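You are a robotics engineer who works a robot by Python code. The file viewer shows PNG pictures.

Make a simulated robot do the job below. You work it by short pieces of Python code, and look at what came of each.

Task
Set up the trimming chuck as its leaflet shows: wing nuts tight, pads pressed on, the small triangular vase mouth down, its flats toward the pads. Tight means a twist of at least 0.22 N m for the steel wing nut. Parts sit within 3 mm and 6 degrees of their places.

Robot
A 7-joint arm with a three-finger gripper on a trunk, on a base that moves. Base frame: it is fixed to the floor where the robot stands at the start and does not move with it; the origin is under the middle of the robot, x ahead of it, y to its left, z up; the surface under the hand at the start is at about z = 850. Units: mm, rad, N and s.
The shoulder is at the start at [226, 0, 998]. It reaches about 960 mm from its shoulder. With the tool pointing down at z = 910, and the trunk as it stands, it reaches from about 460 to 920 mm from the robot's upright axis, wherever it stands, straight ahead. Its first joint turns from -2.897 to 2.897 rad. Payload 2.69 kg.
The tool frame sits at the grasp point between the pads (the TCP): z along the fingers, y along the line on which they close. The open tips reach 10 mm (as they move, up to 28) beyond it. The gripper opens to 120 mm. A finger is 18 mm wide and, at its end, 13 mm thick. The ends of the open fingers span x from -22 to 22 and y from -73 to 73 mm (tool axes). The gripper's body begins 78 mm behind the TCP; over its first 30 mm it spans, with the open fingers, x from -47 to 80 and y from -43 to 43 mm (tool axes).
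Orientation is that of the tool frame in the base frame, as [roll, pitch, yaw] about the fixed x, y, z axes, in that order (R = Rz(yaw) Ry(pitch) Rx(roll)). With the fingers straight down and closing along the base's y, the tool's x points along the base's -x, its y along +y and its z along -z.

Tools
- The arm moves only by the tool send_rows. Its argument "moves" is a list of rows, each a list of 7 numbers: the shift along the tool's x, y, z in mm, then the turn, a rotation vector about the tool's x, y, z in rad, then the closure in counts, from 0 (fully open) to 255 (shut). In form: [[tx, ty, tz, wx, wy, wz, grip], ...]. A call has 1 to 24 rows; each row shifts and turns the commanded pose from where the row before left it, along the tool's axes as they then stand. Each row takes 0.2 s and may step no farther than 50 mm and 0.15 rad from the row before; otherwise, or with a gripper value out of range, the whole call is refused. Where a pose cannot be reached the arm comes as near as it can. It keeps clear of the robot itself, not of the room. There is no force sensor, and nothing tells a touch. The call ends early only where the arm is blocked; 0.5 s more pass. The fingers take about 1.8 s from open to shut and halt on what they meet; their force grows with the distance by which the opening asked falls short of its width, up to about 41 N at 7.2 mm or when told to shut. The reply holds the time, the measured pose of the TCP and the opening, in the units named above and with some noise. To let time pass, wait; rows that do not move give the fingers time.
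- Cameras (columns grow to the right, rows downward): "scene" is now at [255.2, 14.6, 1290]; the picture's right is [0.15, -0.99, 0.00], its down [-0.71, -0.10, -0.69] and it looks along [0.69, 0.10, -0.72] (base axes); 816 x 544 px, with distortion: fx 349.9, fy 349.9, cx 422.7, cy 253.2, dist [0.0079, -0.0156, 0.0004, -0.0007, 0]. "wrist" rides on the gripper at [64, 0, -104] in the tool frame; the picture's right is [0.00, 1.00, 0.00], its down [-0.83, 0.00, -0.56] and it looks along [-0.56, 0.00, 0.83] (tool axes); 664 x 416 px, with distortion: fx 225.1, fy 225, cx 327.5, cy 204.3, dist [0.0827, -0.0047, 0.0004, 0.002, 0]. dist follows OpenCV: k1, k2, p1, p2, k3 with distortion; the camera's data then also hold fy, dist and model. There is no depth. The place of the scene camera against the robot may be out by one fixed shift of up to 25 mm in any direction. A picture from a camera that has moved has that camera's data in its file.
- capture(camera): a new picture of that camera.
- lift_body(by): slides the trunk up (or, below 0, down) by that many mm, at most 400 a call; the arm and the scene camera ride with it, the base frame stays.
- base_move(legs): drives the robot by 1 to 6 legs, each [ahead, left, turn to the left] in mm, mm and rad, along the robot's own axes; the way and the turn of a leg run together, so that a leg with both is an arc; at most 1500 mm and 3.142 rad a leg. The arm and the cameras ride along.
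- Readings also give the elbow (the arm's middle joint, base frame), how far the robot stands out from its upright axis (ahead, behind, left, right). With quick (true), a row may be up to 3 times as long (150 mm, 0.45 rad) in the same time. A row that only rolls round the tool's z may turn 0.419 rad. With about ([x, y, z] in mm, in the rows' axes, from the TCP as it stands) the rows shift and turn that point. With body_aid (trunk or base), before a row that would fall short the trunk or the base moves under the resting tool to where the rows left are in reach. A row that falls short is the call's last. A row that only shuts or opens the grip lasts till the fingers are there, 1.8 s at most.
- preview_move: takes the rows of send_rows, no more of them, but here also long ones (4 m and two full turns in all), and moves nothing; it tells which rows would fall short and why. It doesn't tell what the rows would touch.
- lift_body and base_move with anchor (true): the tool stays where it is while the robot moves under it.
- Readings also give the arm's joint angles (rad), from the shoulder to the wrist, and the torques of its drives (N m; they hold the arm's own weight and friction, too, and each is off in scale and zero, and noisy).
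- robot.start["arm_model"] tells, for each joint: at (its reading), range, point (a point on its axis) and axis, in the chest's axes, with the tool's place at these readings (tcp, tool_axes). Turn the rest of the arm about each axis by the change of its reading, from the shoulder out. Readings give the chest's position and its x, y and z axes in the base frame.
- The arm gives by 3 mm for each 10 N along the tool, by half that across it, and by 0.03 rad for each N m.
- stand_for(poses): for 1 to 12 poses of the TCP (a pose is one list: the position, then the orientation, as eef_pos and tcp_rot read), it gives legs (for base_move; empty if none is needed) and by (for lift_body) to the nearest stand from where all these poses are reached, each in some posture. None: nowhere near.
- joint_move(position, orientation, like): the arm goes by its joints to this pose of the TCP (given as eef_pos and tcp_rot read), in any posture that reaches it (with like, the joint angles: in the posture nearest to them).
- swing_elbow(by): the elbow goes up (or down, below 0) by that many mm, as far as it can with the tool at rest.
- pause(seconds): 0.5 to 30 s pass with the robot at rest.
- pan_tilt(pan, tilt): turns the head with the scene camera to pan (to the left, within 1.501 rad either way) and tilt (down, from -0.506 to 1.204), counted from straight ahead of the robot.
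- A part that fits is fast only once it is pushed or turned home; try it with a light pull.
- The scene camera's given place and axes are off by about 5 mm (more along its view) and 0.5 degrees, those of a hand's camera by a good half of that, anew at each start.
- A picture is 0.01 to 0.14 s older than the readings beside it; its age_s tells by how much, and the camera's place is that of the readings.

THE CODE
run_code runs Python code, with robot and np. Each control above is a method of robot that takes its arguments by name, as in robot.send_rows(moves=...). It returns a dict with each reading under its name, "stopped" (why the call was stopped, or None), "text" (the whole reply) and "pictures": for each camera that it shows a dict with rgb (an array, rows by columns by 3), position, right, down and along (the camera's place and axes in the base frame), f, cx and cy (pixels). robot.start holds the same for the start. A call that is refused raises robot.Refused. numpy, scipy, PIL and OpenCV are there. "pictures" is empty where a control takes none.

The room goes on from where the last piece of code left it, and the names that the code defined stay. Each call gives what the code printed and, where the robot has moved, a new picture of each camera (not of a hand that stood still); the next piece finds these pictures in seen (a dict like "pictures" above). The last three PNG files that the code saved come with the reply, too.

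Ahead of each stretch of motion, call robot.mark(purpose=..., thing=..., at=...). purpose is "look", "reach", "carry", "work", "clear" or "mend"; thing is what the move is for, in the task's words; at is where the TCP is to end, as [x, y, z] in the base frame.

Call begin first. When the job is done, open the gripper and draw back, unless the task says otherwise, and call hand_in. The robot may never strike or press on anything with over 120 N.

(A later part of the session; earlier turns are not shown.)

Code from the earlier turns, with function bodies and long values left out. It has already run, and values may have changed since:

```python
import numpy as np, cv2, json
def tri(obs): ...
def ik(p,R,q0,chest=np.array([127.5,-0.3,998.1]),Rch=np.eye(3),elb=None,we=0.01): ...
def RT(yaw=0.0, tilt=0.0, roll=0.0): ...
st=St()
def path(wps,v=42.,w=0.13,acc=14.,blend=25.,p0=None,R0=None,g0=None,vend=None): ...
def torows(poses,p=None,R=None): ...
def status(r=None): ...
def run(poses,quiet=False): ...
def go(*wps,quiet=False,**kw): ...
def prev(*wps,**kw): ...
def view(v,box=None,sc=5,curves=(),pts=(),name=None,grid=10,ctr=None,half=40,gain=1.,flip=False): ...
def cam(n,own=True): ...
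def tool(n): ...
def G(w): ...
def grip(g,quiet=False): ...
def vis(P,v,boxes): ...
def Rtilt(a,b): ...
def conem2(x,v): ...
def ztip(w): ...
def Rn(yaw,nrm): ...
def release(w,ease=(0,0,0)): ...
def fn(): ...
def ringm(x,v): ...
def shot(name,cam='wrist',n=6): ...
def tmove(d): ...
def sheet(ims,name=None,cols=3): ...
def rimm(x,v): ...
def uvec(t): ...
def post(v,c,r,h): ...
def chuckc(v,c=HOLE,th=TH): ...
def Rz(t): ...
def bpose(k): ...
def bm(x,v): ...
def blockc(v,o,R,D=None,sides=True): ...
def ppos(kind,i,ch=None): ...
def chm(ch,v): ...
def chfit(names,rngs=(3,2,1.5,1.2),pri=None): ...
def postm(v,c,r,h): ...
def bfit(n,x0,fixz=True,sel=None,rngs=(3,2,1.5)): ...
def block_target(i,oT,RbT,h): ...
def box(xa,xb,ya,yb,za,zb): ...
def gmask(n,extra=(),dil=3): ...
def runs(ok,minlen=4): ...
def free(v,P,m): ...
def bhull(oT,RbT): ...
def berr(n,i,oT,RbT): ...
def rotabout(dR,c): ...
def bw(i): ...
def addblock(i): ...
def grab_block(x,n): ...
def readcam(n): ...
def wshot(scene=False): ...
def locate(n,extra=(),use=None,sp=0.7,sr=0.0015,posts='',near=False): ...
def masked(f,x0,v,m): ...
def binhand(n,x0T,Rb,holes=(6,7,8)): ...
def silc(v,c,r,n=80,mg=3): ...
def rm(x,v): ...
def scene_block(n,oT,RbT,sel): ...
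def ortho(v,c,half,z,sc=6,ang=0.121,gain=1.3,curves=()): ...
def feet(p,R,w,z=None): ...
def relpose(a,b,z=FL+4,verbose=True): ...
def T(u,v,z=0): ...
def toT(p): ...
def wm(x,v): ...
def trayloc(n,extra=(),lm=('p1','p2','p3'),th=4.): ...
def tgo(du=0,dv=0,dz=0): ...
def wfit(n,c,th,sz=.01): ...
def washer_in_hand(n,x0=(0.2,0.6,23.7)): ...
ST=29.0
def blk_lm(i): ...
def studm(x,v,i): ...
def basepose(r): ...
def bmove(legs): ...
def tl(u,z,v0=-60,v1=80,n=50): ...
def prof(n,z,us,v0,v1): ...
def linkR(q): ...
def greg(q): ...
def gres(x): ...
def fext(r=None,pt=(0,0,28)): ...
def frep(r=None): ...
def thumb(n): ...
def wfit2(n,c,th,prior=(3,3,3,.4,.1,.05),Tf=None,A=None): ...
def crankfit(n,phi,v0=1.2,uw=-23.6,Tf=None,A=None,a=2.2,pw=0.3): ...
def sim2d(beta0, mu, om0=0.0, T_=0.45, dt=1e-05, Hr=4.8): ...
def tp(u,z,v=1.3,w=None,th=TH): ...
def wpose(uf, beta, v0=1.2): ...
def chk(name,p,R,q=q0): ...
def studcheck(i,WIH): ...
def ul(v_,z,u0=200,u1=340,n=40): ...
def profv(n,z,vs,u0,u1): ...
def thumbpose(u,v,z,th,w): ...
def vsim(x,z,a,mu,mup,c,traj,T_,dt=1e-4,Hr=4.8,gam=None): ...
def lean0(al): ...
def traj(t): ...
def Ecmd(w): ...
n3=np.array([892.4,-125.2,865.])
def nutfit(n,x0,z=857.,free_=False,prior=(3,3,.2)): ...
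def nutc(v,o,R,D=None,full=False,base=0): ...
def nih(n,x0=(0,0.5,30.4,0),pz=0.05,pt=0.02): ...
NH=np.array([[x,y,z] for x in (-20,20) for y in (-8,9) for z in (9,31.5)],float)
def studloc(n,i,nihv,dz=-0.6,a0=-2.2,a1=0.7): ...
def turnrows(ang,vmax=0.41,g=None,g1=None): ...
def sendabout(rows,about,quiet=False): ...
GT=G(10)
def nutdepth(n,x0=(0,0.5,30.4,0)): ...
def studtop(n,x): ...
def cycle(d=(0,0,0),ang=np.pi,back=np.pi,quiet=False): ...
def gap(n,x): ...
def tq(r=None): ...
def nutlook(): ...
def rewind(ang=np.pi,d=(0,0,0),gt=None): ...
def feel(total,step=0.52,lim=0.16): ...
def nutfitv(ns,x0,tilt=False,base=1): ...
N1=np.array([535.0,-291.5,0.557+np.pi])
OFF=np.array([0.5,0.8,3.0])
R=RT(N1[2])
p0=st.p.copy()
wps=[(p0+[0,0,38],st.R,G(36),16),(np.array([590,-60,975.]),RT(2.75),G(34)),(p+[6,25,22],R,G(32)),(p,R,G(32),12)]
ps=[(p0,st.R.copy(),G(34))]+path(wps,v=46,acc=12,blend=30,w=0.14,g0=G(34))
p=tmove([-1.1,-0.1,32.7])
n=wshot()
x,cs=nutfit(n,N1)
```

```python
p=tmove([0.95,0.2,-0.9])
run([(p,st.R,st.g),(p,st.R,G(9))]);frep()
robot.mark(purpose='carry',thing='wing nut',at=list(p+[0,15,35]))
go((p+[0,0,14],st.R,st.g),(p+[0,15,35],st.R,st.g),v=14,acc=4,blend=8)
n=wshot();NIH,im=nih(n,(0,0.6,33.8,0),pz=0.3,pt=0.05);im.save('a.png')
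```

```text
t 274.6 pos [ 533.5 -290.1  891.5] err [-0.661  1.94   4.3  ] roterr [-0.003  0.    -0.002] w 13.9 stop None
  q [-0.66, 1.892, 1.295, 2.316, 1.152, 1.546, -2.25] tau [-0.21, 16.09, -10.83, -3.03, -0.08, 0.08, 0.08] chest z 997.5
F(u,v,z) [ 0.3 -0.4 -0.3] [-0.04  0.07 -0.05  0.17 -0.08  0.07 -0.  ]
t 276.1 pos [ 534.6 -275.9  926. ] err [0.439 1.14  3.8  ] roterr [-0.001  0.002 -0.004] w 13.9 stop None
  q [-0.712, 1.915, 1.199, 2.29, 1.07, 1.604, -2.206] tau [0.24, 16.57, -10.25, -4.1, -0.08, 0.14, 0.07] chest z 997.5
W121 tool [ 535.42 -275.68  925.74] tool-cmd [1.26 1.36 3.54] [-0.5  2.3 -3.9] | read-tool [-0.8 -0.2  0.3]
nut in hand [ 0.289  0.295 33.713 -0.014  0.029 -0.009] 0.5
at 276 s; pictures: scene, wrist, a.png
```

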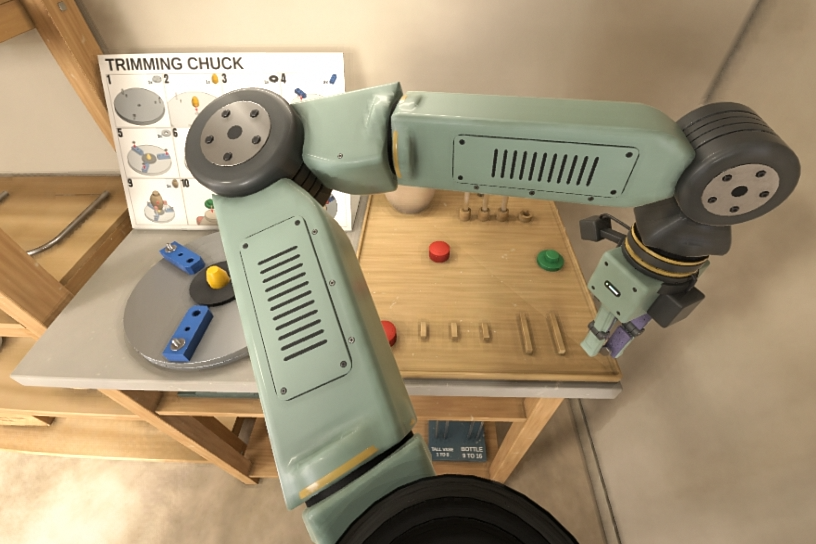

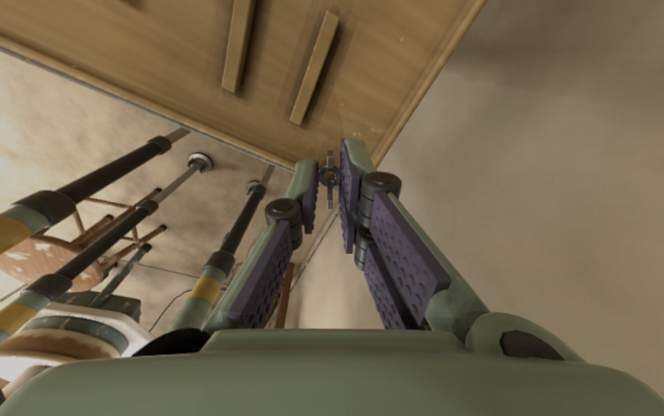

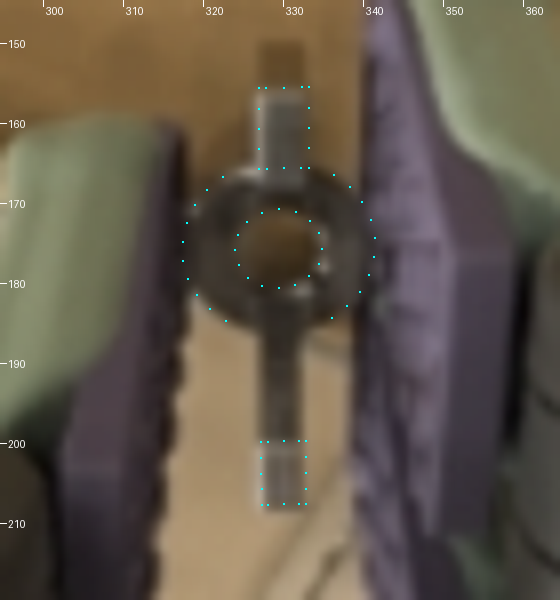

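```python
NIH=np.array([0.15,0.55,33.9,-0.01])
R=RT(5.35);s=ppos('s',0)+[0,0,ST];OFF=np.array([0.5,1.0,3.5])
p=s+[0,0,18]-R@NIH[:3]-OFF
wps=[(np.array([555,-20,972.]),RT(4.5),st.g),(p+[8,-25,14],R,st.g),(p,R,st.g,12)]
prev(*wps,v=46,acc=12,blend=80,w=0.14)
robot.mark(purpose='carry',thing='wing nut',at=list(p+[0,0,-20]))
go(*wps,v=46,acc=12,blend=80,w=0.14);print(st.last["joints allow a turn about the tool's z of"])
n=wshot(True)
x,im0=nih(n,NIH[:4])
e,im=studloc(n,0,NIH)
cs=locate(n,[NH],near=False);pt,Rt=tool(n);print('nut-stud',(pt+Rt@NIH[:3])-s)
sheet([im0,im],'a.png',2)
```

```text
18 rows every row is in reach
t 280.1 pos [466.3 256.4 953. ] err [0.516 0.885 4.2  ] roterr [ 0.     0.003 -0.001] w 13.9 stop None
  q [-2.08, 1.829, 1.229, 1.948, 1.196, 1.782, -2.161] tau [0.2, 20.61, -12.75, -2.13, 0.05, -0.06, 0.02] chest z 997.5
[5.236, -0.175]
W122 tool [466.58 256.84 952.9 ] tool-cmd [0.8  1.32 4.1 ] [-1.2  2.4 -1.3] | read-tool [-0.3 -0.4  0.1]
nut in hand [ 0.324  0.705 33.903 -0.021  0.004  0.016] 0.49
local: stud shift [-0.07  0.02] R 8.87 0.41 nut-stud [ 0.29  0.26 18.  ]
locate W122 [-0.19 -1.03  0.85] [-3.5  1.8 -0.3] rms 0.42 tool shift [ 0.    0.04 -1.07]
W122 tool [466.59 256.87 951.83] tool-cmd [0.8  1.36 3.03] [-3.2 -0.8 -0. ] | read-tool [-0.3 -0.5  1.2]
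nut-stud [ 0.328  0.252 17.53 ]
at 280 s; pictures: scene, wrist, a.png
```

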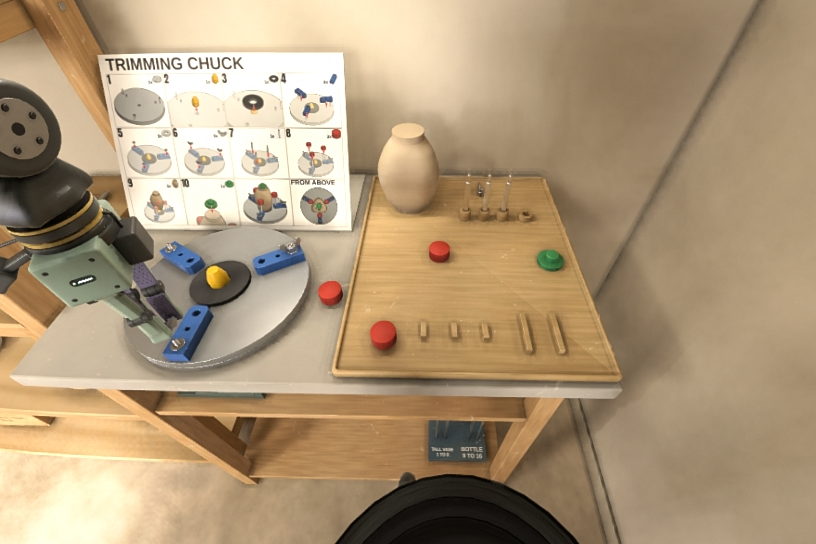

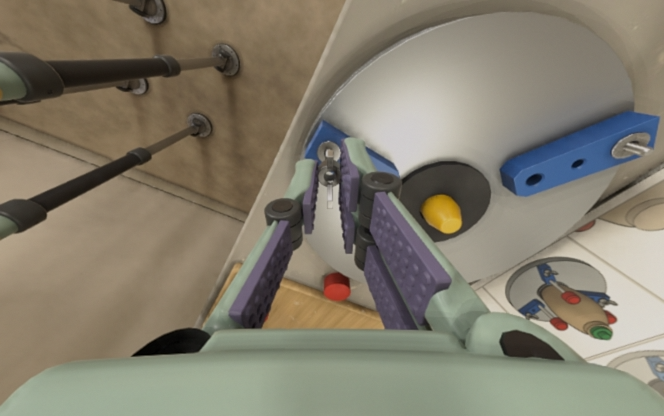

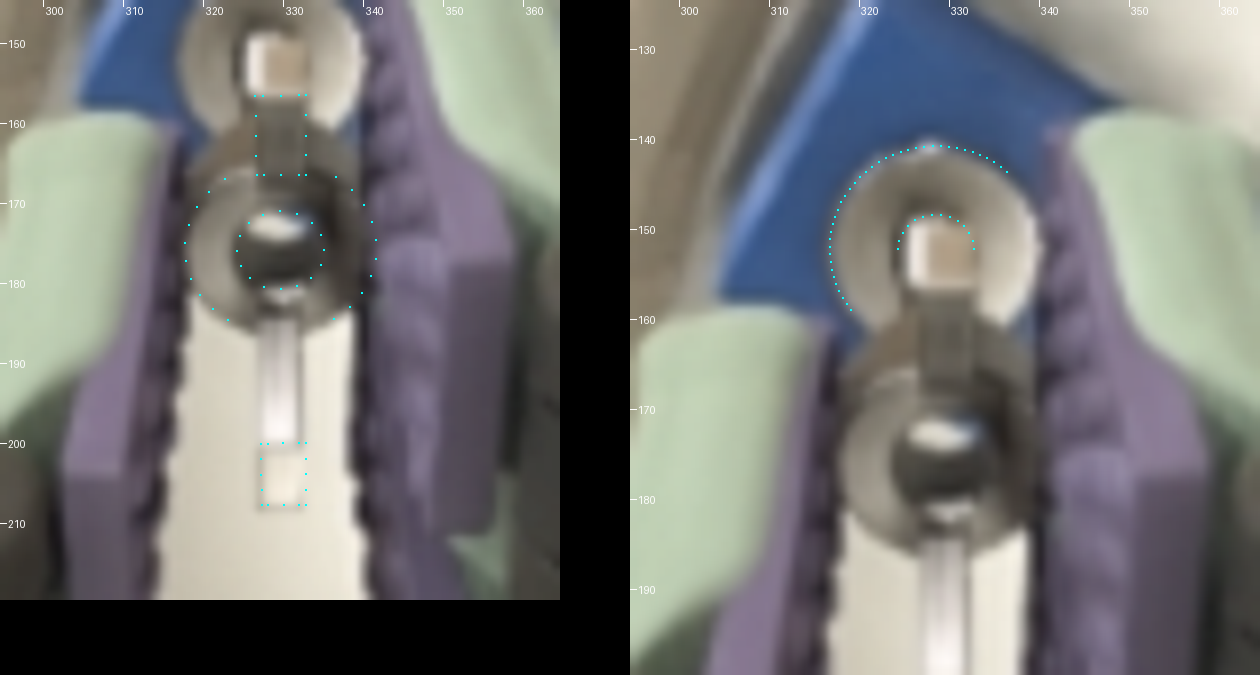

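```python
p=st.p+[-0.3,-0.3,-21]
go((p+[0,0,9],st.R,st.g),(p,st.R,st.g,2.5),v=7,acc=3,blend=3);frep()
n=wshot();pt,Rt=tool(n);e=(pt+Rt@NIH[:3])-s;print('nut-stud',e)
F,_=fext()
if F[2]<3:
    go((st.p+[0,0,-5.1-e[2]-2.6],st.R,st.g),v=2,acc=2);frep()
    n=wshot();pt,Rt=tool(n);print('nut-stud',(pt+Rt@NIH[:3])-s)
x,im=nutdepth(n,NIH);im.save('a.png')
```

```text
t 282.0 pos [465.7 255.6 930.8] err [0.216 0.385 3.   ] roterr [ 0.003  0.003 -0.001] w 13.9 stop None
  q [-2.089, 1.803, 1.264, 1.983, 1.229, 1.751, -2.169] tau [-0.17, 19.49, -12.44, -2.91, -0.18, 0.08, 0.11] chest z 997.4
F(u,v,z) [0.3 0.3 0.5] [ 0.   -0.36  0.39 -0.82 -0.17  0.07  0.03]
W123 tool [466.45 256.2  931.36] tool-cmd [0.96 0.98 3.56] [ 1.5  2.7 -1.9] | read-tool [-0.7 -0.6 -0.6]
nut-stud [ 0.073 -0.264 -2.942]
t 282.6 pos [466.3 255.7 927.2] err [0.816 0.485 4.158] roterr [ 0.001  0.002 -0.001] w 13.9 stop None
  q [-2.089, 1.799, 1.269, 1.984, 1.234, 1.747, -2.169] tau [-0.57, 19.01, -11.28, -1.89, -0.01, -0.08, 0.1] chest z 997.5
F(u,v,z) [-0.1 -0.3  4.2] [-0.4  -0.88  1.58  0.14 -0.   -0.09  0.02]
W124 tool [466.38 256.31 927.54] tool-cmd [0.89 1.09 4.5 ] [ 0.1  2.1 -1.4] | read-tool [-0.1 -0.6 -0.3]
nut-stud [ 0.021 -0.204 -6.761]
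nut in hand [ 0.08  0.71 34.02 -0.02] 0.65 nut bottom z 893.52 tool z 927.54
at 283 s; pictures: scene, wrist, a.png
```

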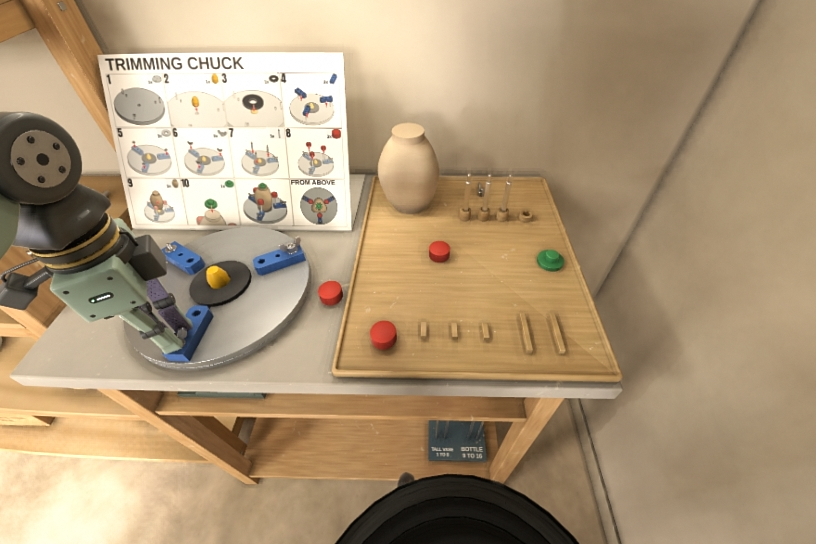

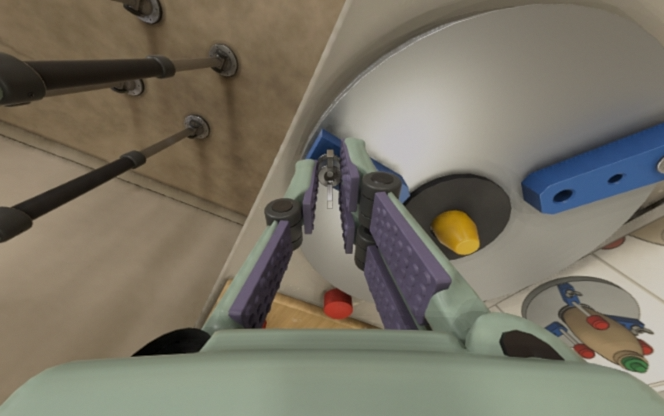

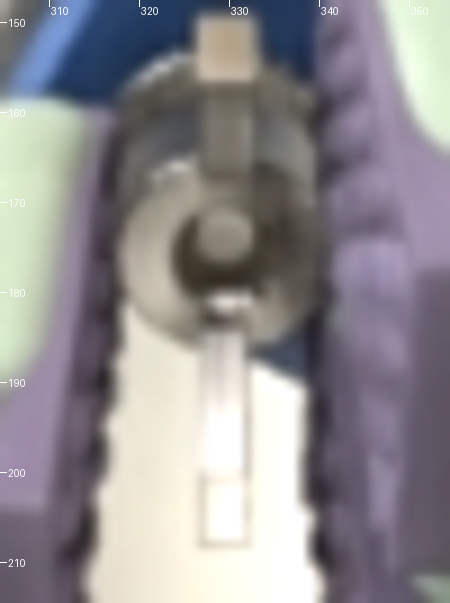

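```python
AX=[0.0,0.62,0]
x0,_=nutdepth('W124',NIH);studtop('W124',x0)
rows=[[0,0,1.5,0,0,0,st.g]]+turnrows(4.72)
print(robot.preview_move(moves=rows,about=AX)['text'])
robot.mark(purpose='work',thing='wing nut',at=list(st.p))
sendabout(rows,AX)
def nutlook(z=29,a=0):
    n=wshot();x,im=nutdepth(n,(-0.1,0.6,z,a));sheet([im,gap(n,x),studtop(n,x)],'a.png',3);return x
x=nutlook(33.5)
```

```text
nut in hand [ 0.08  0.71 34.02 -0.02] 0.65 nut bottom z 893.52 tool z 927.54
stud top above nut bottom 6.42 [27.601  2.18 ] 0.16377299318865085
every row is in reach
t 285.8 pos [466.7 255.  927.2] err [ 0.352 -0.083  5.658] roterr [-0.001  0.002  0.002] w 13.9 stop None
  q [-2.093, 1.81, 1.286, 1.988, 1.23, 1.726, 2.553] tau [0.5, 17.77, -11.24, -1.87, 0.17, -0.7, 0.12] chest z 999.6
F(u,v,z) [-2.9 -0.6  6.6] [ 0.67 -2.04  1.56  0.21  0.2  -0.76  0.04]
W125 tool [466.79 255.61 927.47] tool-cmd [0.44 0.53 5.93] [-1.   1.3  0.5] | read-tool [-0.1 -0.6 -0.3]
nut in hand [-0.16  0.66 34.01 -0.02] 0.51 nut bottom z 893.46 tool z 927.47
W125 washer below nut bottom 4.75 washer z in tool [38.76] 0.37
stud top above nut bottom 6.99 [27.025  2.189] 0.10558587523968126
at 286 s; pictures: scene, wrist, a.png
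```

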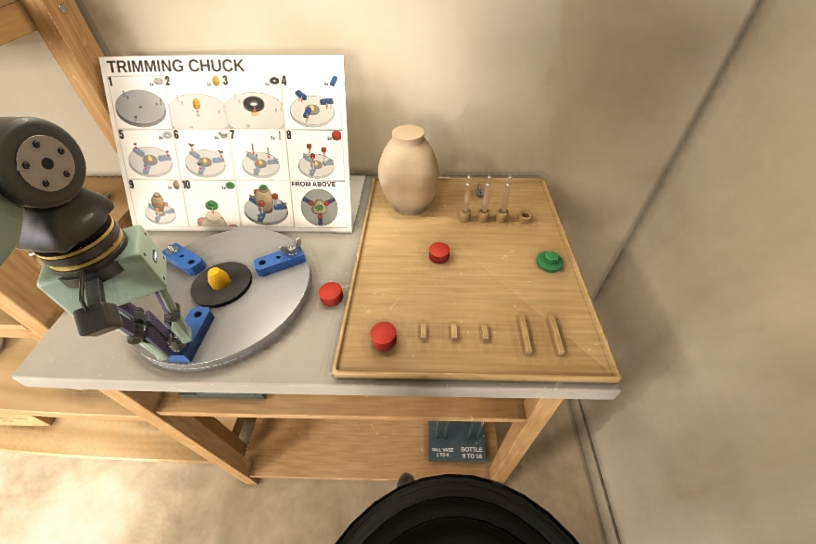

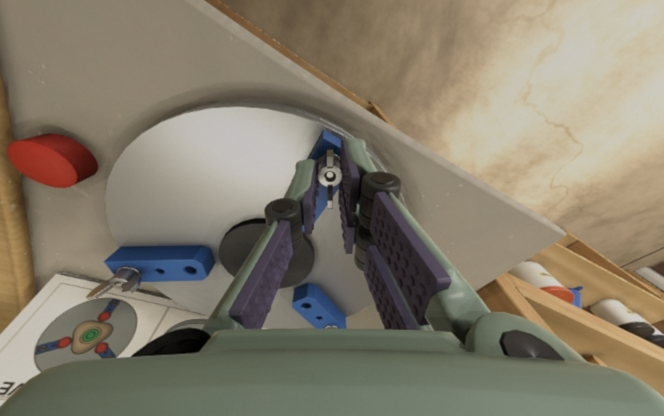

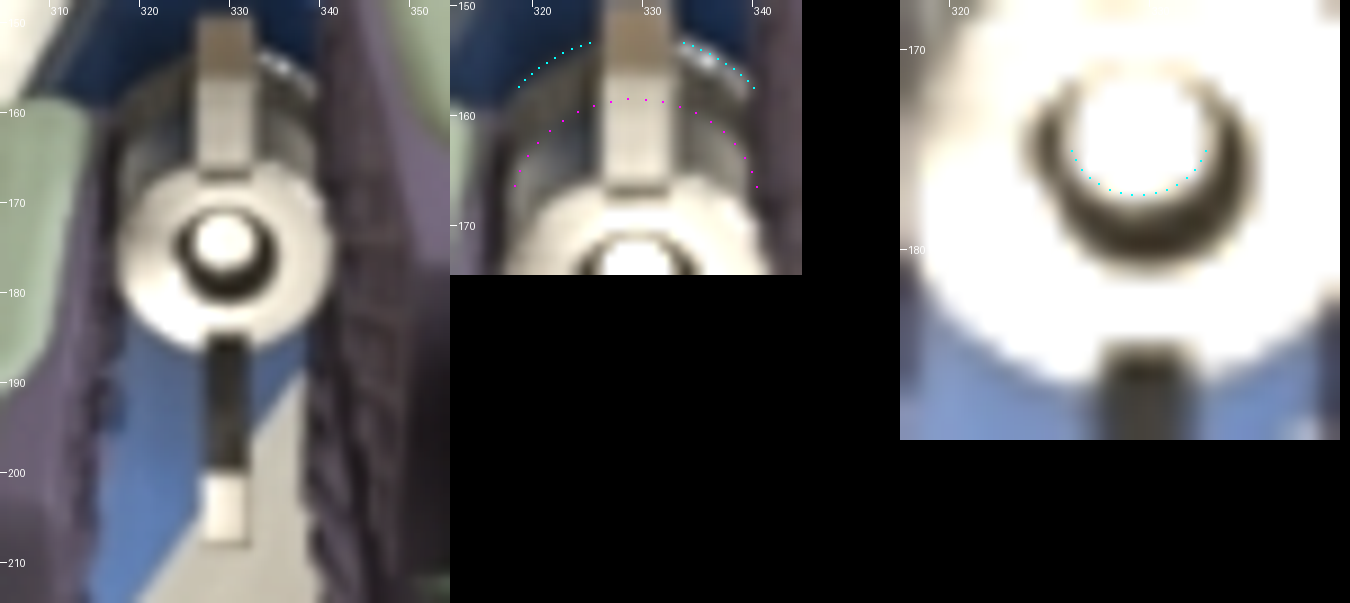

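```python
AX=[-0.15,0.62,0]
print(robot.preview_move(moves=rewind(np.pi,d=(0,0,-4))+turnrows(np.pi,g=GT),about=AX)['text'])
robot.mark(purpose='work',thing='wing nut',at=list(st.p+[0,0,-4]))
for k in range(5):
    r=cycle(d=(-0.3,0,-4.0) if k==0 else (0,0,0),back=np.pi+0.015,ang=np.pi+0.015,quiet=True);F,_=fext();print(k,'z',r['eef_pos'][2],'tq',round(tq(),2),'w',r['gripper_width'],'F',F.round(1),r['joint angles'][6],r['stopped'])
    if tq()>0.16 or r['stopped'] or np.abs(F).max()>15 or r['gripper_width']>15.5: break
x=nutlook(30)
```

```text
every row is in reach
0 z 921.4 tq 0.07 w 13.9 F [ 0.3 -0.  -0. ] 2.543 None
1 z 921.2 tq 0.05 w 13.9 F [ 0.2 -0.6 -0.8] 2.538 None
2 z 921.1 tq 0.07 w 13.9 F [ 0.1 -0.7 -0.4] 2.55 None
3 z 920.2 tq -0.01 w 13.9 F [-0.7 -0.8 -4. ] 2.541 None
4 z 920.2 tq 0.05 w 13.9 F [ 2.9  1.  -3.6] 2.543 None
W126 tool [466.78 256.12 920.8 ] tool-cmd [0.73 1.04 3.26] [ 5.2 -4.8 -5.1] | read-tool [ 0.5 -0.6 -0.6]
nut in hand [-0.05  0.83 30.24  0.06] 0.57 nut bottom z 890.57 tool z 920.8
W126 washer below nut bottom 2.03 washer z in tool [32.27] 0.78
stud top above nut bottom 9.91 [20.332  2.186] 0.13481908898447753
at 315 s; pictures: scene, wrist, a.png
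```

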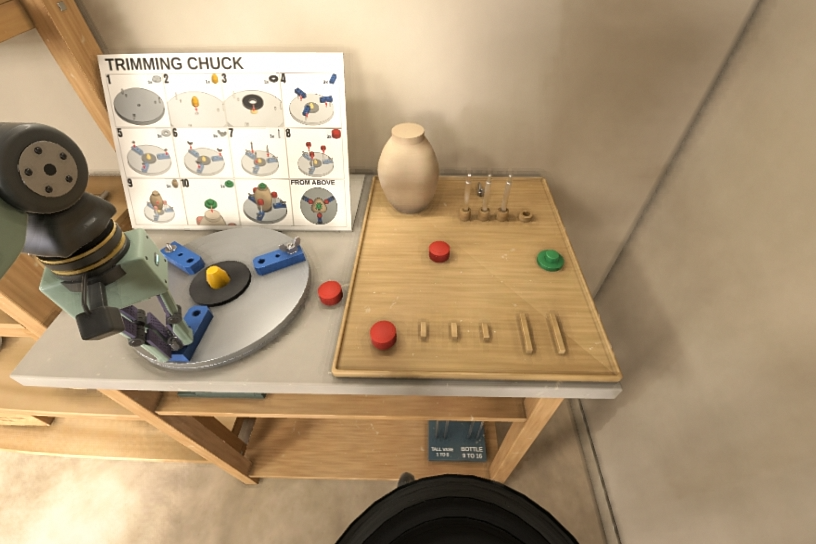

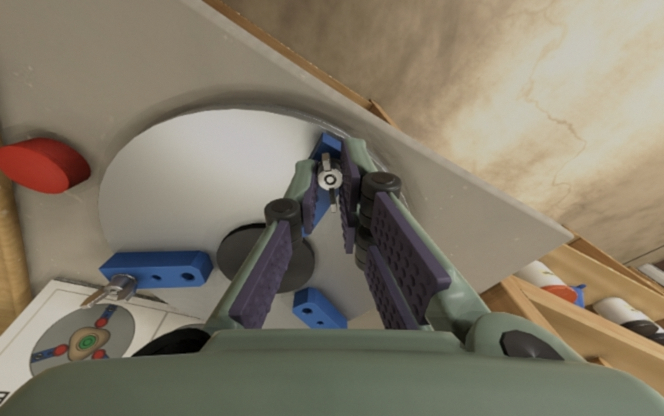

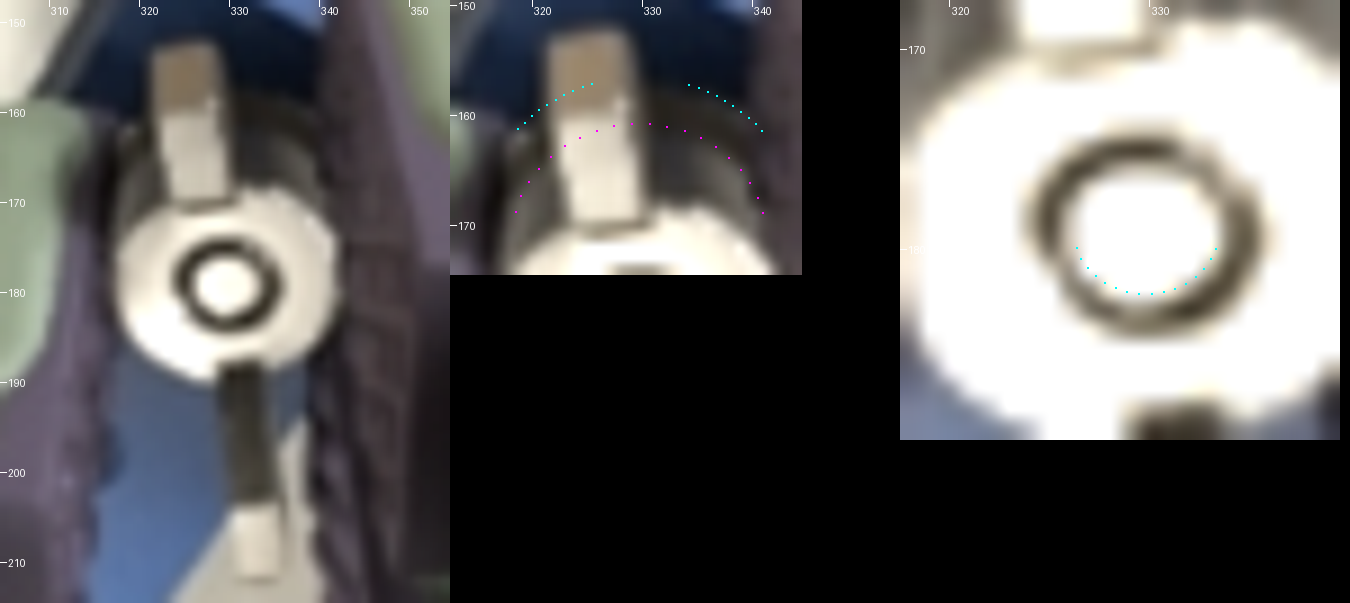

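```python
robot.mark(purpose='work',thing='wing nut',at=list(st.p))
sendabout(rewind(np.pi+0.29),AX)
d,hit=feel(np.pi+0.2,step=0.67);status();frep()
x=nutlook(30,0.0 if not hit else -0.3)
```

```text
t 319.1 pos [465.7 257.8 921.8] err [0.299 1.633 4.258] roterr [ 0.001 -0.     0.   ] w 13.9 stop None
  q [-2.087, 1.777, 1.274, 1.995, 1.257, 1.749, -0.887] tau [-0.31, 20.33, -12.87, -2.23, -0.04, -0.11, 0.06] chest z 998.2
F(u,v,z) [-0.2 -0.2 -0.5] [-0.14  0.41  0.04 -0.42  0.   -0.09 -0.02]
  turned 0.67 tq -0.02 w 13.9 q7 -0.213 None
  turned 1.34 tq -0.06 w 13.9 q7 0.457 None
  turned 2.01 tq -0.02 w 13.9 q7 1.121 None
  turned 2.68 tq -0.09 w 13.9 q7 1.796 None
  turned 3.34 tq 0.0 w 13.9 q7 2.457 None
t 324.6 pos [465.6 256.3 920.6] err [-0.5    1.193  3.058] roterr [-0.005  0.001 -0.005] w 13.9 stop None
  q [-2.084, 1.773, 1.272, 1.991, 1.257, 1.752, 2.457] tau [-0.18, 21.22, -16.36, -3.13, 0.29, -0.03, 0.08] chest z 997.4
F(u,v,z) [-0.6 -1.2 -8.5] [-0.01  1.19 -3.49 -1.39  0.33 -0.09 -0.  ]
W127 tool [466.41 256.11 920.28] tool-cmd [0.31 1.01 2.74] [-6.2 -0.1 -5.7] | read-tool [-0.8  0.2  0.3]
nut in hand [-0.01  0.68 30.21  0.13] 0.46 nut bottom z 890.07 tool z 920.28
W127 washer below nut bottom 0.6 washer z in tool [30.81] 0.37
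stud top above nut bottom 10.11 [20.096  2.185] 0.18485520393128624
at 325 s; pictures: scene, wrist, a.png
```

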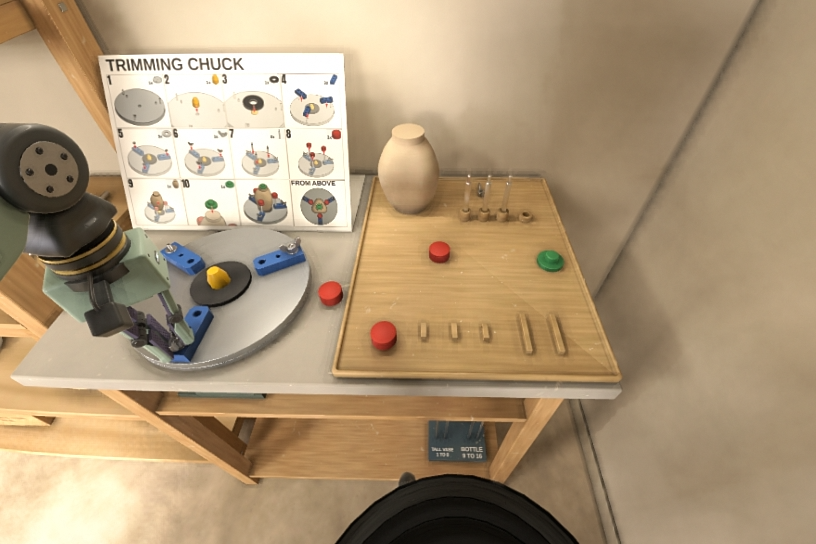

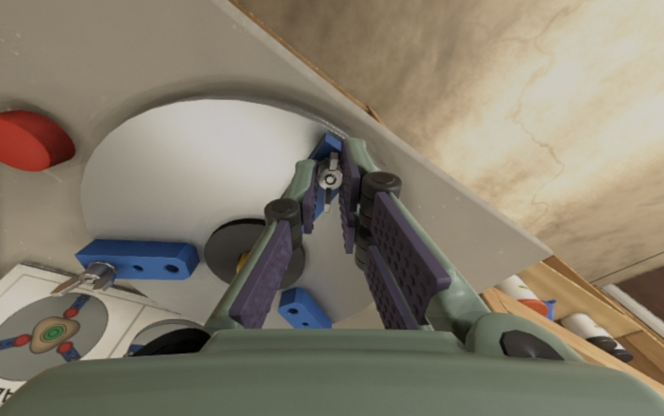

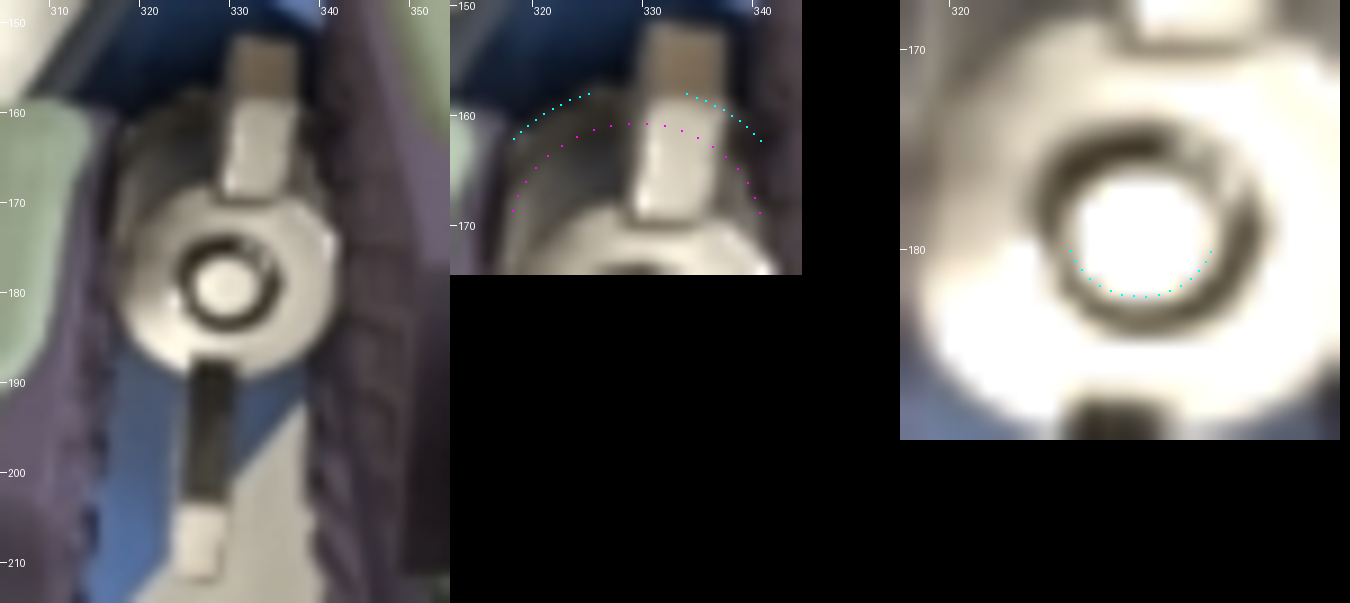

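```python
robot.mark(purpose='work',thing='wing nut',at=list(st.p))
sendabout(rewind(np.pi+0.02),AX)
d,hit=feel(np.pi+0.2,step=0.55,lim=0.13);status();frep()
x=nutlook(30,0.1 if not hit else -0.2)
```

```text
t 329.3 pos [466.  258.4 923.5] err [0.504 2.169 5.958] roterr [ 0.001 -0.    -0.001] w 14.1 stop None
  q [-2.089, 1.794, 1.281, 1.988, 1.244, 1.737, -0.698] tau [0.18, 18.21, -9.83, -2.07, 0.11, -0.06, 0.07] chest z 997.4
F(u,v,z) [-0.5 -0.7  8.1] [ 0.35 -1.66  3.07 -0.12  0.17 -0.04 -0.01]
  turned 0.55 tq 0.08 w 14.2 q7 -0.148 None
  turned 1.1 tq 0.09 w 14.5 q7 0.398 None
  turned 1.65 tq 0.06 w 13.9 q7 0.948 None
  turned 2.2 tq 0.22 w 14.5 q7 1.496 None
t 332.7 pos [465.9 255.5 922.1] err [-0.537 -0.092  4.558] roterr [ 0.006 -0.001  0.001] w 14.5 stop None
  q [-2.089, 1.796, 1.281, 1.995, 1.248, 1.733, 1.496] tau [-0.04, 18.44, -11.3, -2.23, -0.03, 0.3, 0.3] chest z 998.2
F(u,v,z) [ 0.6 -0.2  4.2] [ 0.13 -1.37  1.5  -0.26  0.02  0.25  0.22]
W128 tool [466.75 255.96 922.52] tool-cmd [0.31 0.37 4.98] [ 6.4 -1.6  1.1] | read-tool [-0.8 -0.5 -0.4]
nut in hand [-0.09  0.76 31.96 -0.29] 0.69 nut bottom z 890.55 tool z 922.52
W128 washer below nut bottom -0.12 washer z in tool [31.85] 0.4
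stud top above nut bottom 7.24 [24.727  2.202] 0.7754978581553441
at 333 s; pictures: scene, wrist, a.png
```

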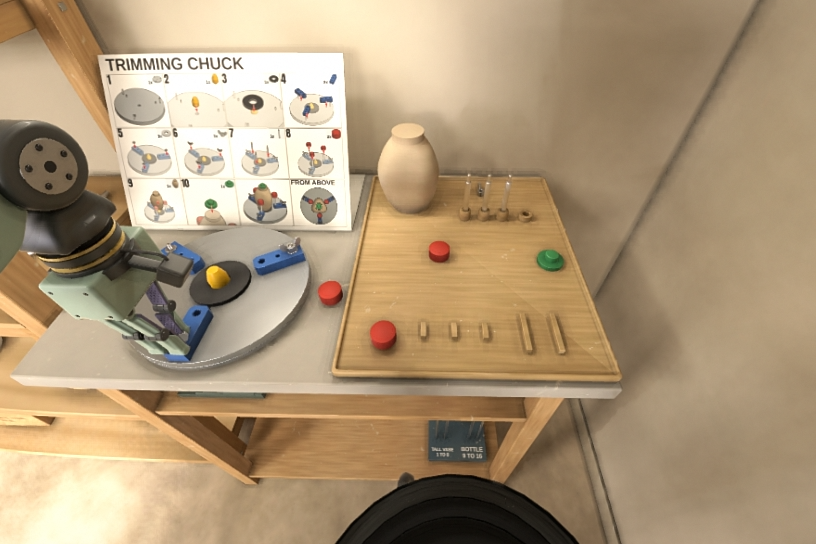

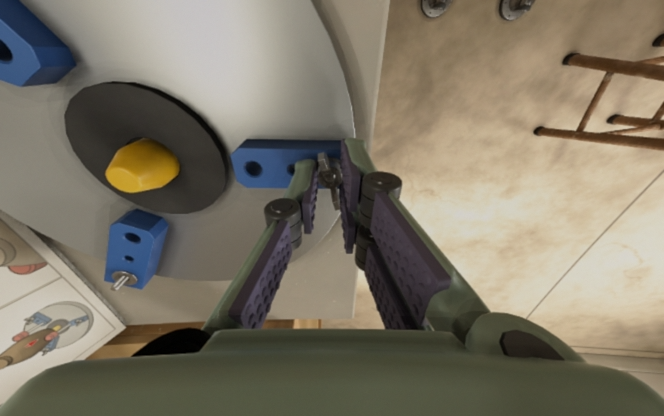

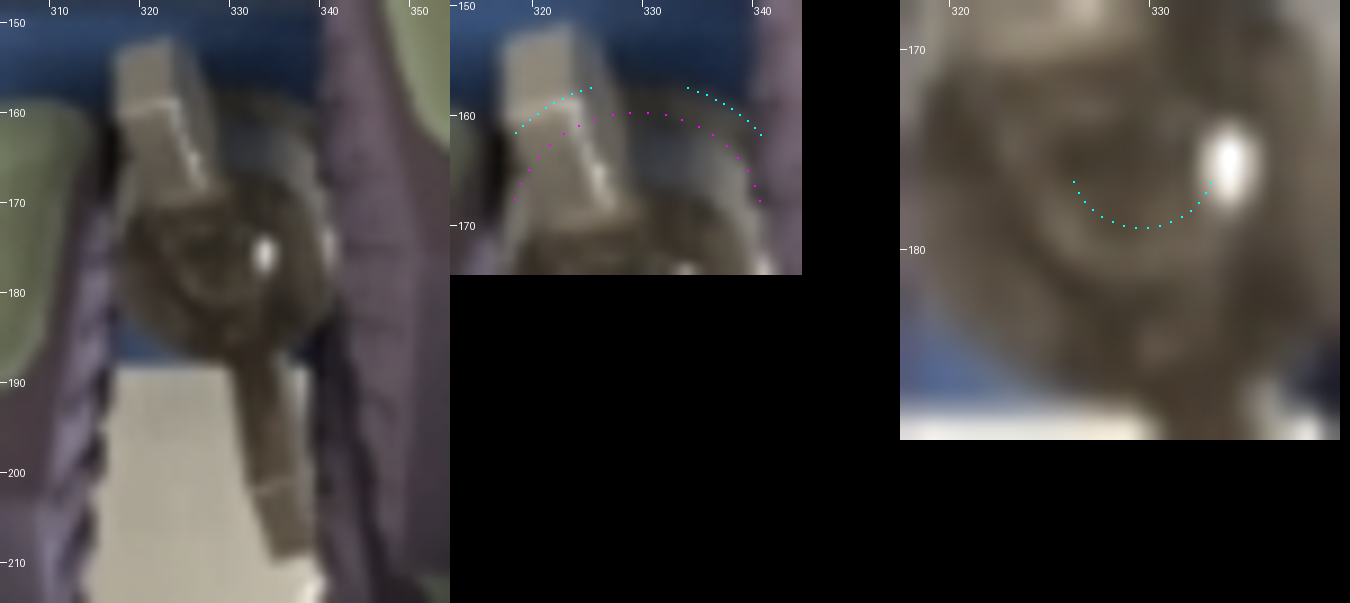

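```python
robot.mark(purpose='work',thing='wing nut',at=list(st.p))
print(feel(0.8,step=0.13,lim=0.42));status();frep()
n=wshot(True);x,im=nutdepth(n,(-0.2,0.6,31.5,-0.45));im.save('a.png')
print('nut heading',np.arctan2(*(tool(n)[1]@Rz(x[3])[:,0])[[1,0]]),'before',np.arctan2(*(tool('W128')[1]@Rz(-0.29)[:,0])[[1,0]]))
```

```text
turned 0.13 tq 0.29 w 14.5 q7 1.616 None
  turned 0.26 tq 0.3 w 14.7 q7 1.742 None
  turned 0.39 tq 0.38 w 15.3 q7 1.88 None
  turned 0.52 tq 0.47 w 15.9 q7 2.005 None
(0.52, True)
t 335.1 pos [465.5 256.4 922. ] err [-0.813  1.112  4.458] roterr [-0.002 -0.003  0.012] w 15.9 stop None
  q [-2.089, 1.78, 1.274, 1.993, 1.251, 1.745, 2.005] tau [1.2, 18.86, -11.41, -2.15, -0.04, -0.52, 0.55] chest z 997.7
F(u,v,z) [-2.5  0.1  4.6] [ 1.37 -1.08  1.43 -0.34  0.02 -0.57  0.47]
W129 tool [465.94 256.53 922.35] tool-cmd [-0.37  1.24  4.8 ] [-2.8 -2.7 11.8] | read-tool [-0.4 -0.1 -0.3]
nut in hand [-0.2  -0.02 31.74 -0.44] 0.55 nut bottom z 890.61 tool z 922.35
nut heading -1.5312370257078947 before -1.168865386398535
at 335 s; pictures: scene, wrist, a.png
```

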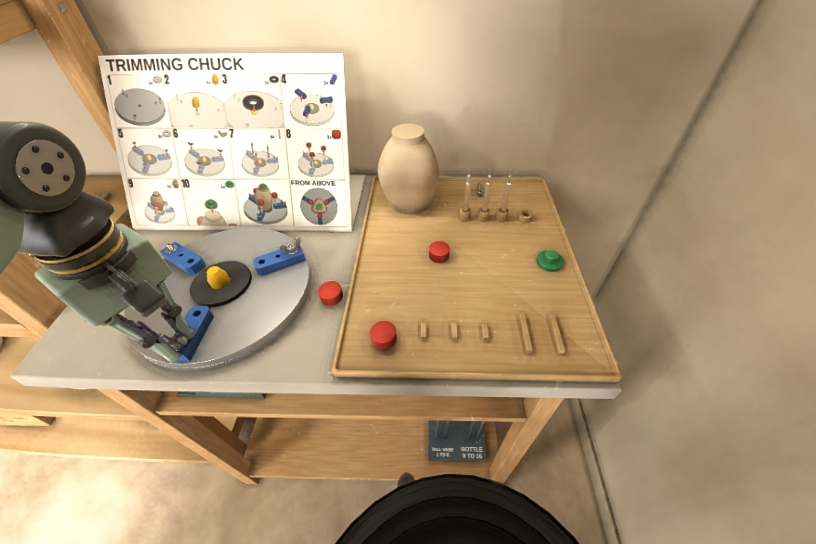

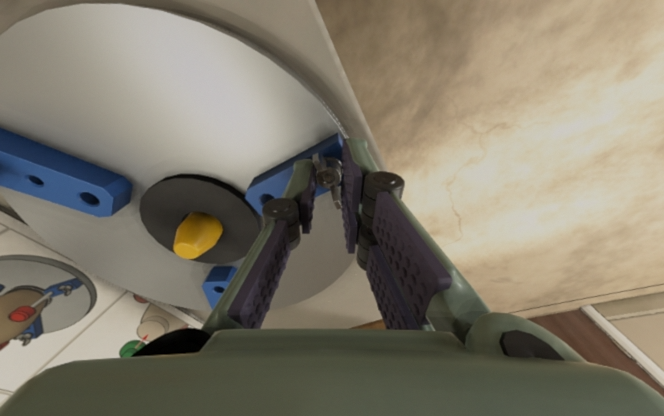

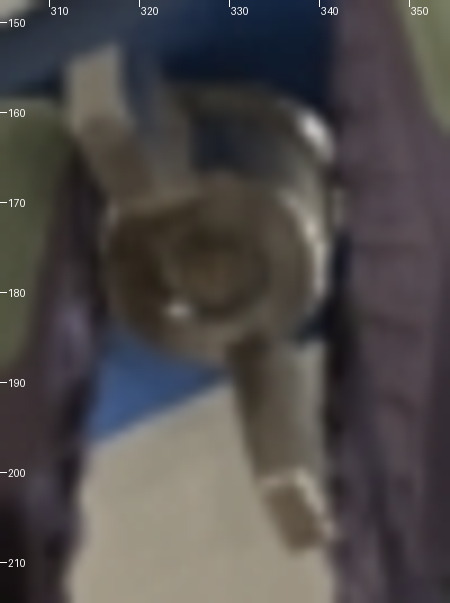

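```python
H,e=tri([(cam(n),uv) for n,uv in [('W102',(116,166)),('W104',(79,191)),('W20',(33,223)),('S98',(480,189.5))]]);print(H,e)
A_,e=tri([(cam(n),uv) for n,uv in [('W102',(127,171.5)),('W104',(88,198.5))]]);print(A_,e)
x3,ims=nutfitv(['W102','W104'],[H[0],H[1],0.25],False,base=0)
ims+=[view(cam(n),ctr=n3,half=20,sc=10.7,curves=nutc(cam(n),np.r_[x3[:2],857],Rz(x3[2]))) for n in ['S98','S61']]
sheet(ims,'a.png',4)
ch=np.array(st.last['chest position']);print(ik(np.array([x3[0],x3[1],887]),RT(x3[2]),np.array([-0.54,1.8,1.47,1.11,1.46,1.74,2.2]),chest=ch))
```

```text
[ 895.207 -124.499  866.355] [array([-2.4, -0.2]), array([-3.8,  1.1]), array([0.8, 1. ]), array([0.3, 1.3])]
[ 883.039 -127.756  873.319] [array([-0.8, -0.6]), array([1.1, 0.6])]
[ 892.626 -125.985    0.386  856.998    0.       0.   ] 0.8659162226714164
(array([-0.546,  1.746,  1.485,  1.123,  1.449,  1.723,  2.162]), np.float64(6.323444632240771e-07), np.float64(1.8633188516017267e-09), array([ 578.697,   43.676, 1063.48 ]))
at 335 s; pictures: a.png
```

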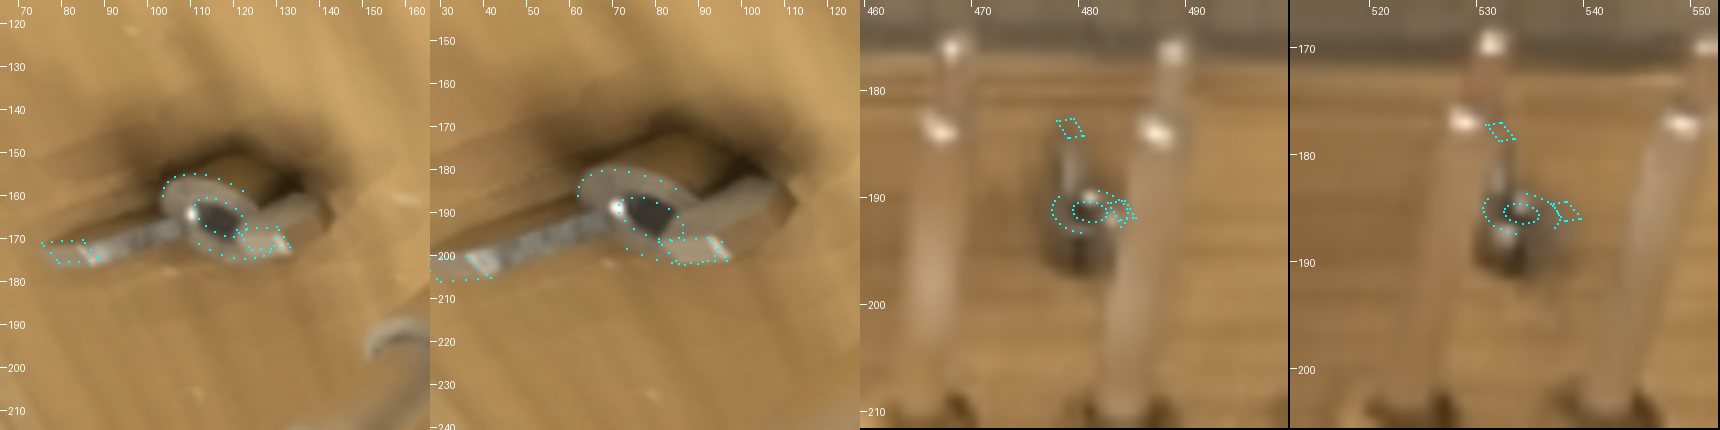

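```python
N3=np.array([893.0,-125.6,0.37]);OFF=np.array([0.8,0.8,4.0])
R=RT(N3[2]);p=np.array([N3[0],N3[1],928])-R@[0,0.5,0]-OFF;p0=st.p.copy()
wps=[(p0+[0,0,40],st.R,G(36),18),(np.array([700,-85,1005.]),RT(0.55),G(34)),(p+[-12,2,76],R,G(32),30),(p,R,G(32),14)]
ps=[(p0,st.R.copy(),G(34))]+path(wps,v=47,acc=12,blend=35,w=0.14,g0=G(34));print(len(ps),robot.preview_move(moves=torows(ps)[:24])['text'])
print(np.array([q[0] for q in ps]).round(0)[-12:])
robot.mark(purpose='reach',thing='wing nut',at=list(p-[0,0,38]))
run(ps)
n=wshot(True)
x,cs=nutfit(n,N3)
sheet([view(cam(n),box=(270,95,390,205),sc=7,gain=1.4,curves=cs),view(cam('S'+n[1:]),ctr=ppos('s',0)+[0,0,30],half=25,sc=14)],'a.png',2)
```

```text
26 every row is in reach
[[ 742.  -94. 1004.]
 [ 771. -101. 1003.]
 [ 800. -107. 1002.]
 [ 830. -114. 1001.]
 [ 858. -120. 1000.]
 [ 873. -123.  992.]
 [ 880. -125.  984.]
 [ 884. -125.  973.]
 [ 887. -126.  960.]
 [ 889. -126.  946.]
 [ 891. -127.  932.]
 [ 892. -127.  924.]]
t 341.5 pos [ 892.  -126.4  927.8] err [-0.381  0.466  3.8  ] roterr [-0.002 -0.001 -0.001] w 32.8 stop None
  q [-0.529, 1.852, 1.543, 1.07, 1.332, 1.728, 2.206] tau [-0.58, 30.69, -11.68, -1.63, -0.02, 0.01, 0.05] chest z 997.9
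W130 tool [ 892.19 -125.82  927.79] tool-cmd [-0.19  1.05  3.79] [-1.  -0.  -0.4] | read-tool [-0.2 -0.6  0. ]
nut [ 892.541 -124.618    0.373] 0.32 in tool [-0.79  1.06 70.79] yaw diff 0.003
at 342 s; pictures: scene, wrist, a.png
```

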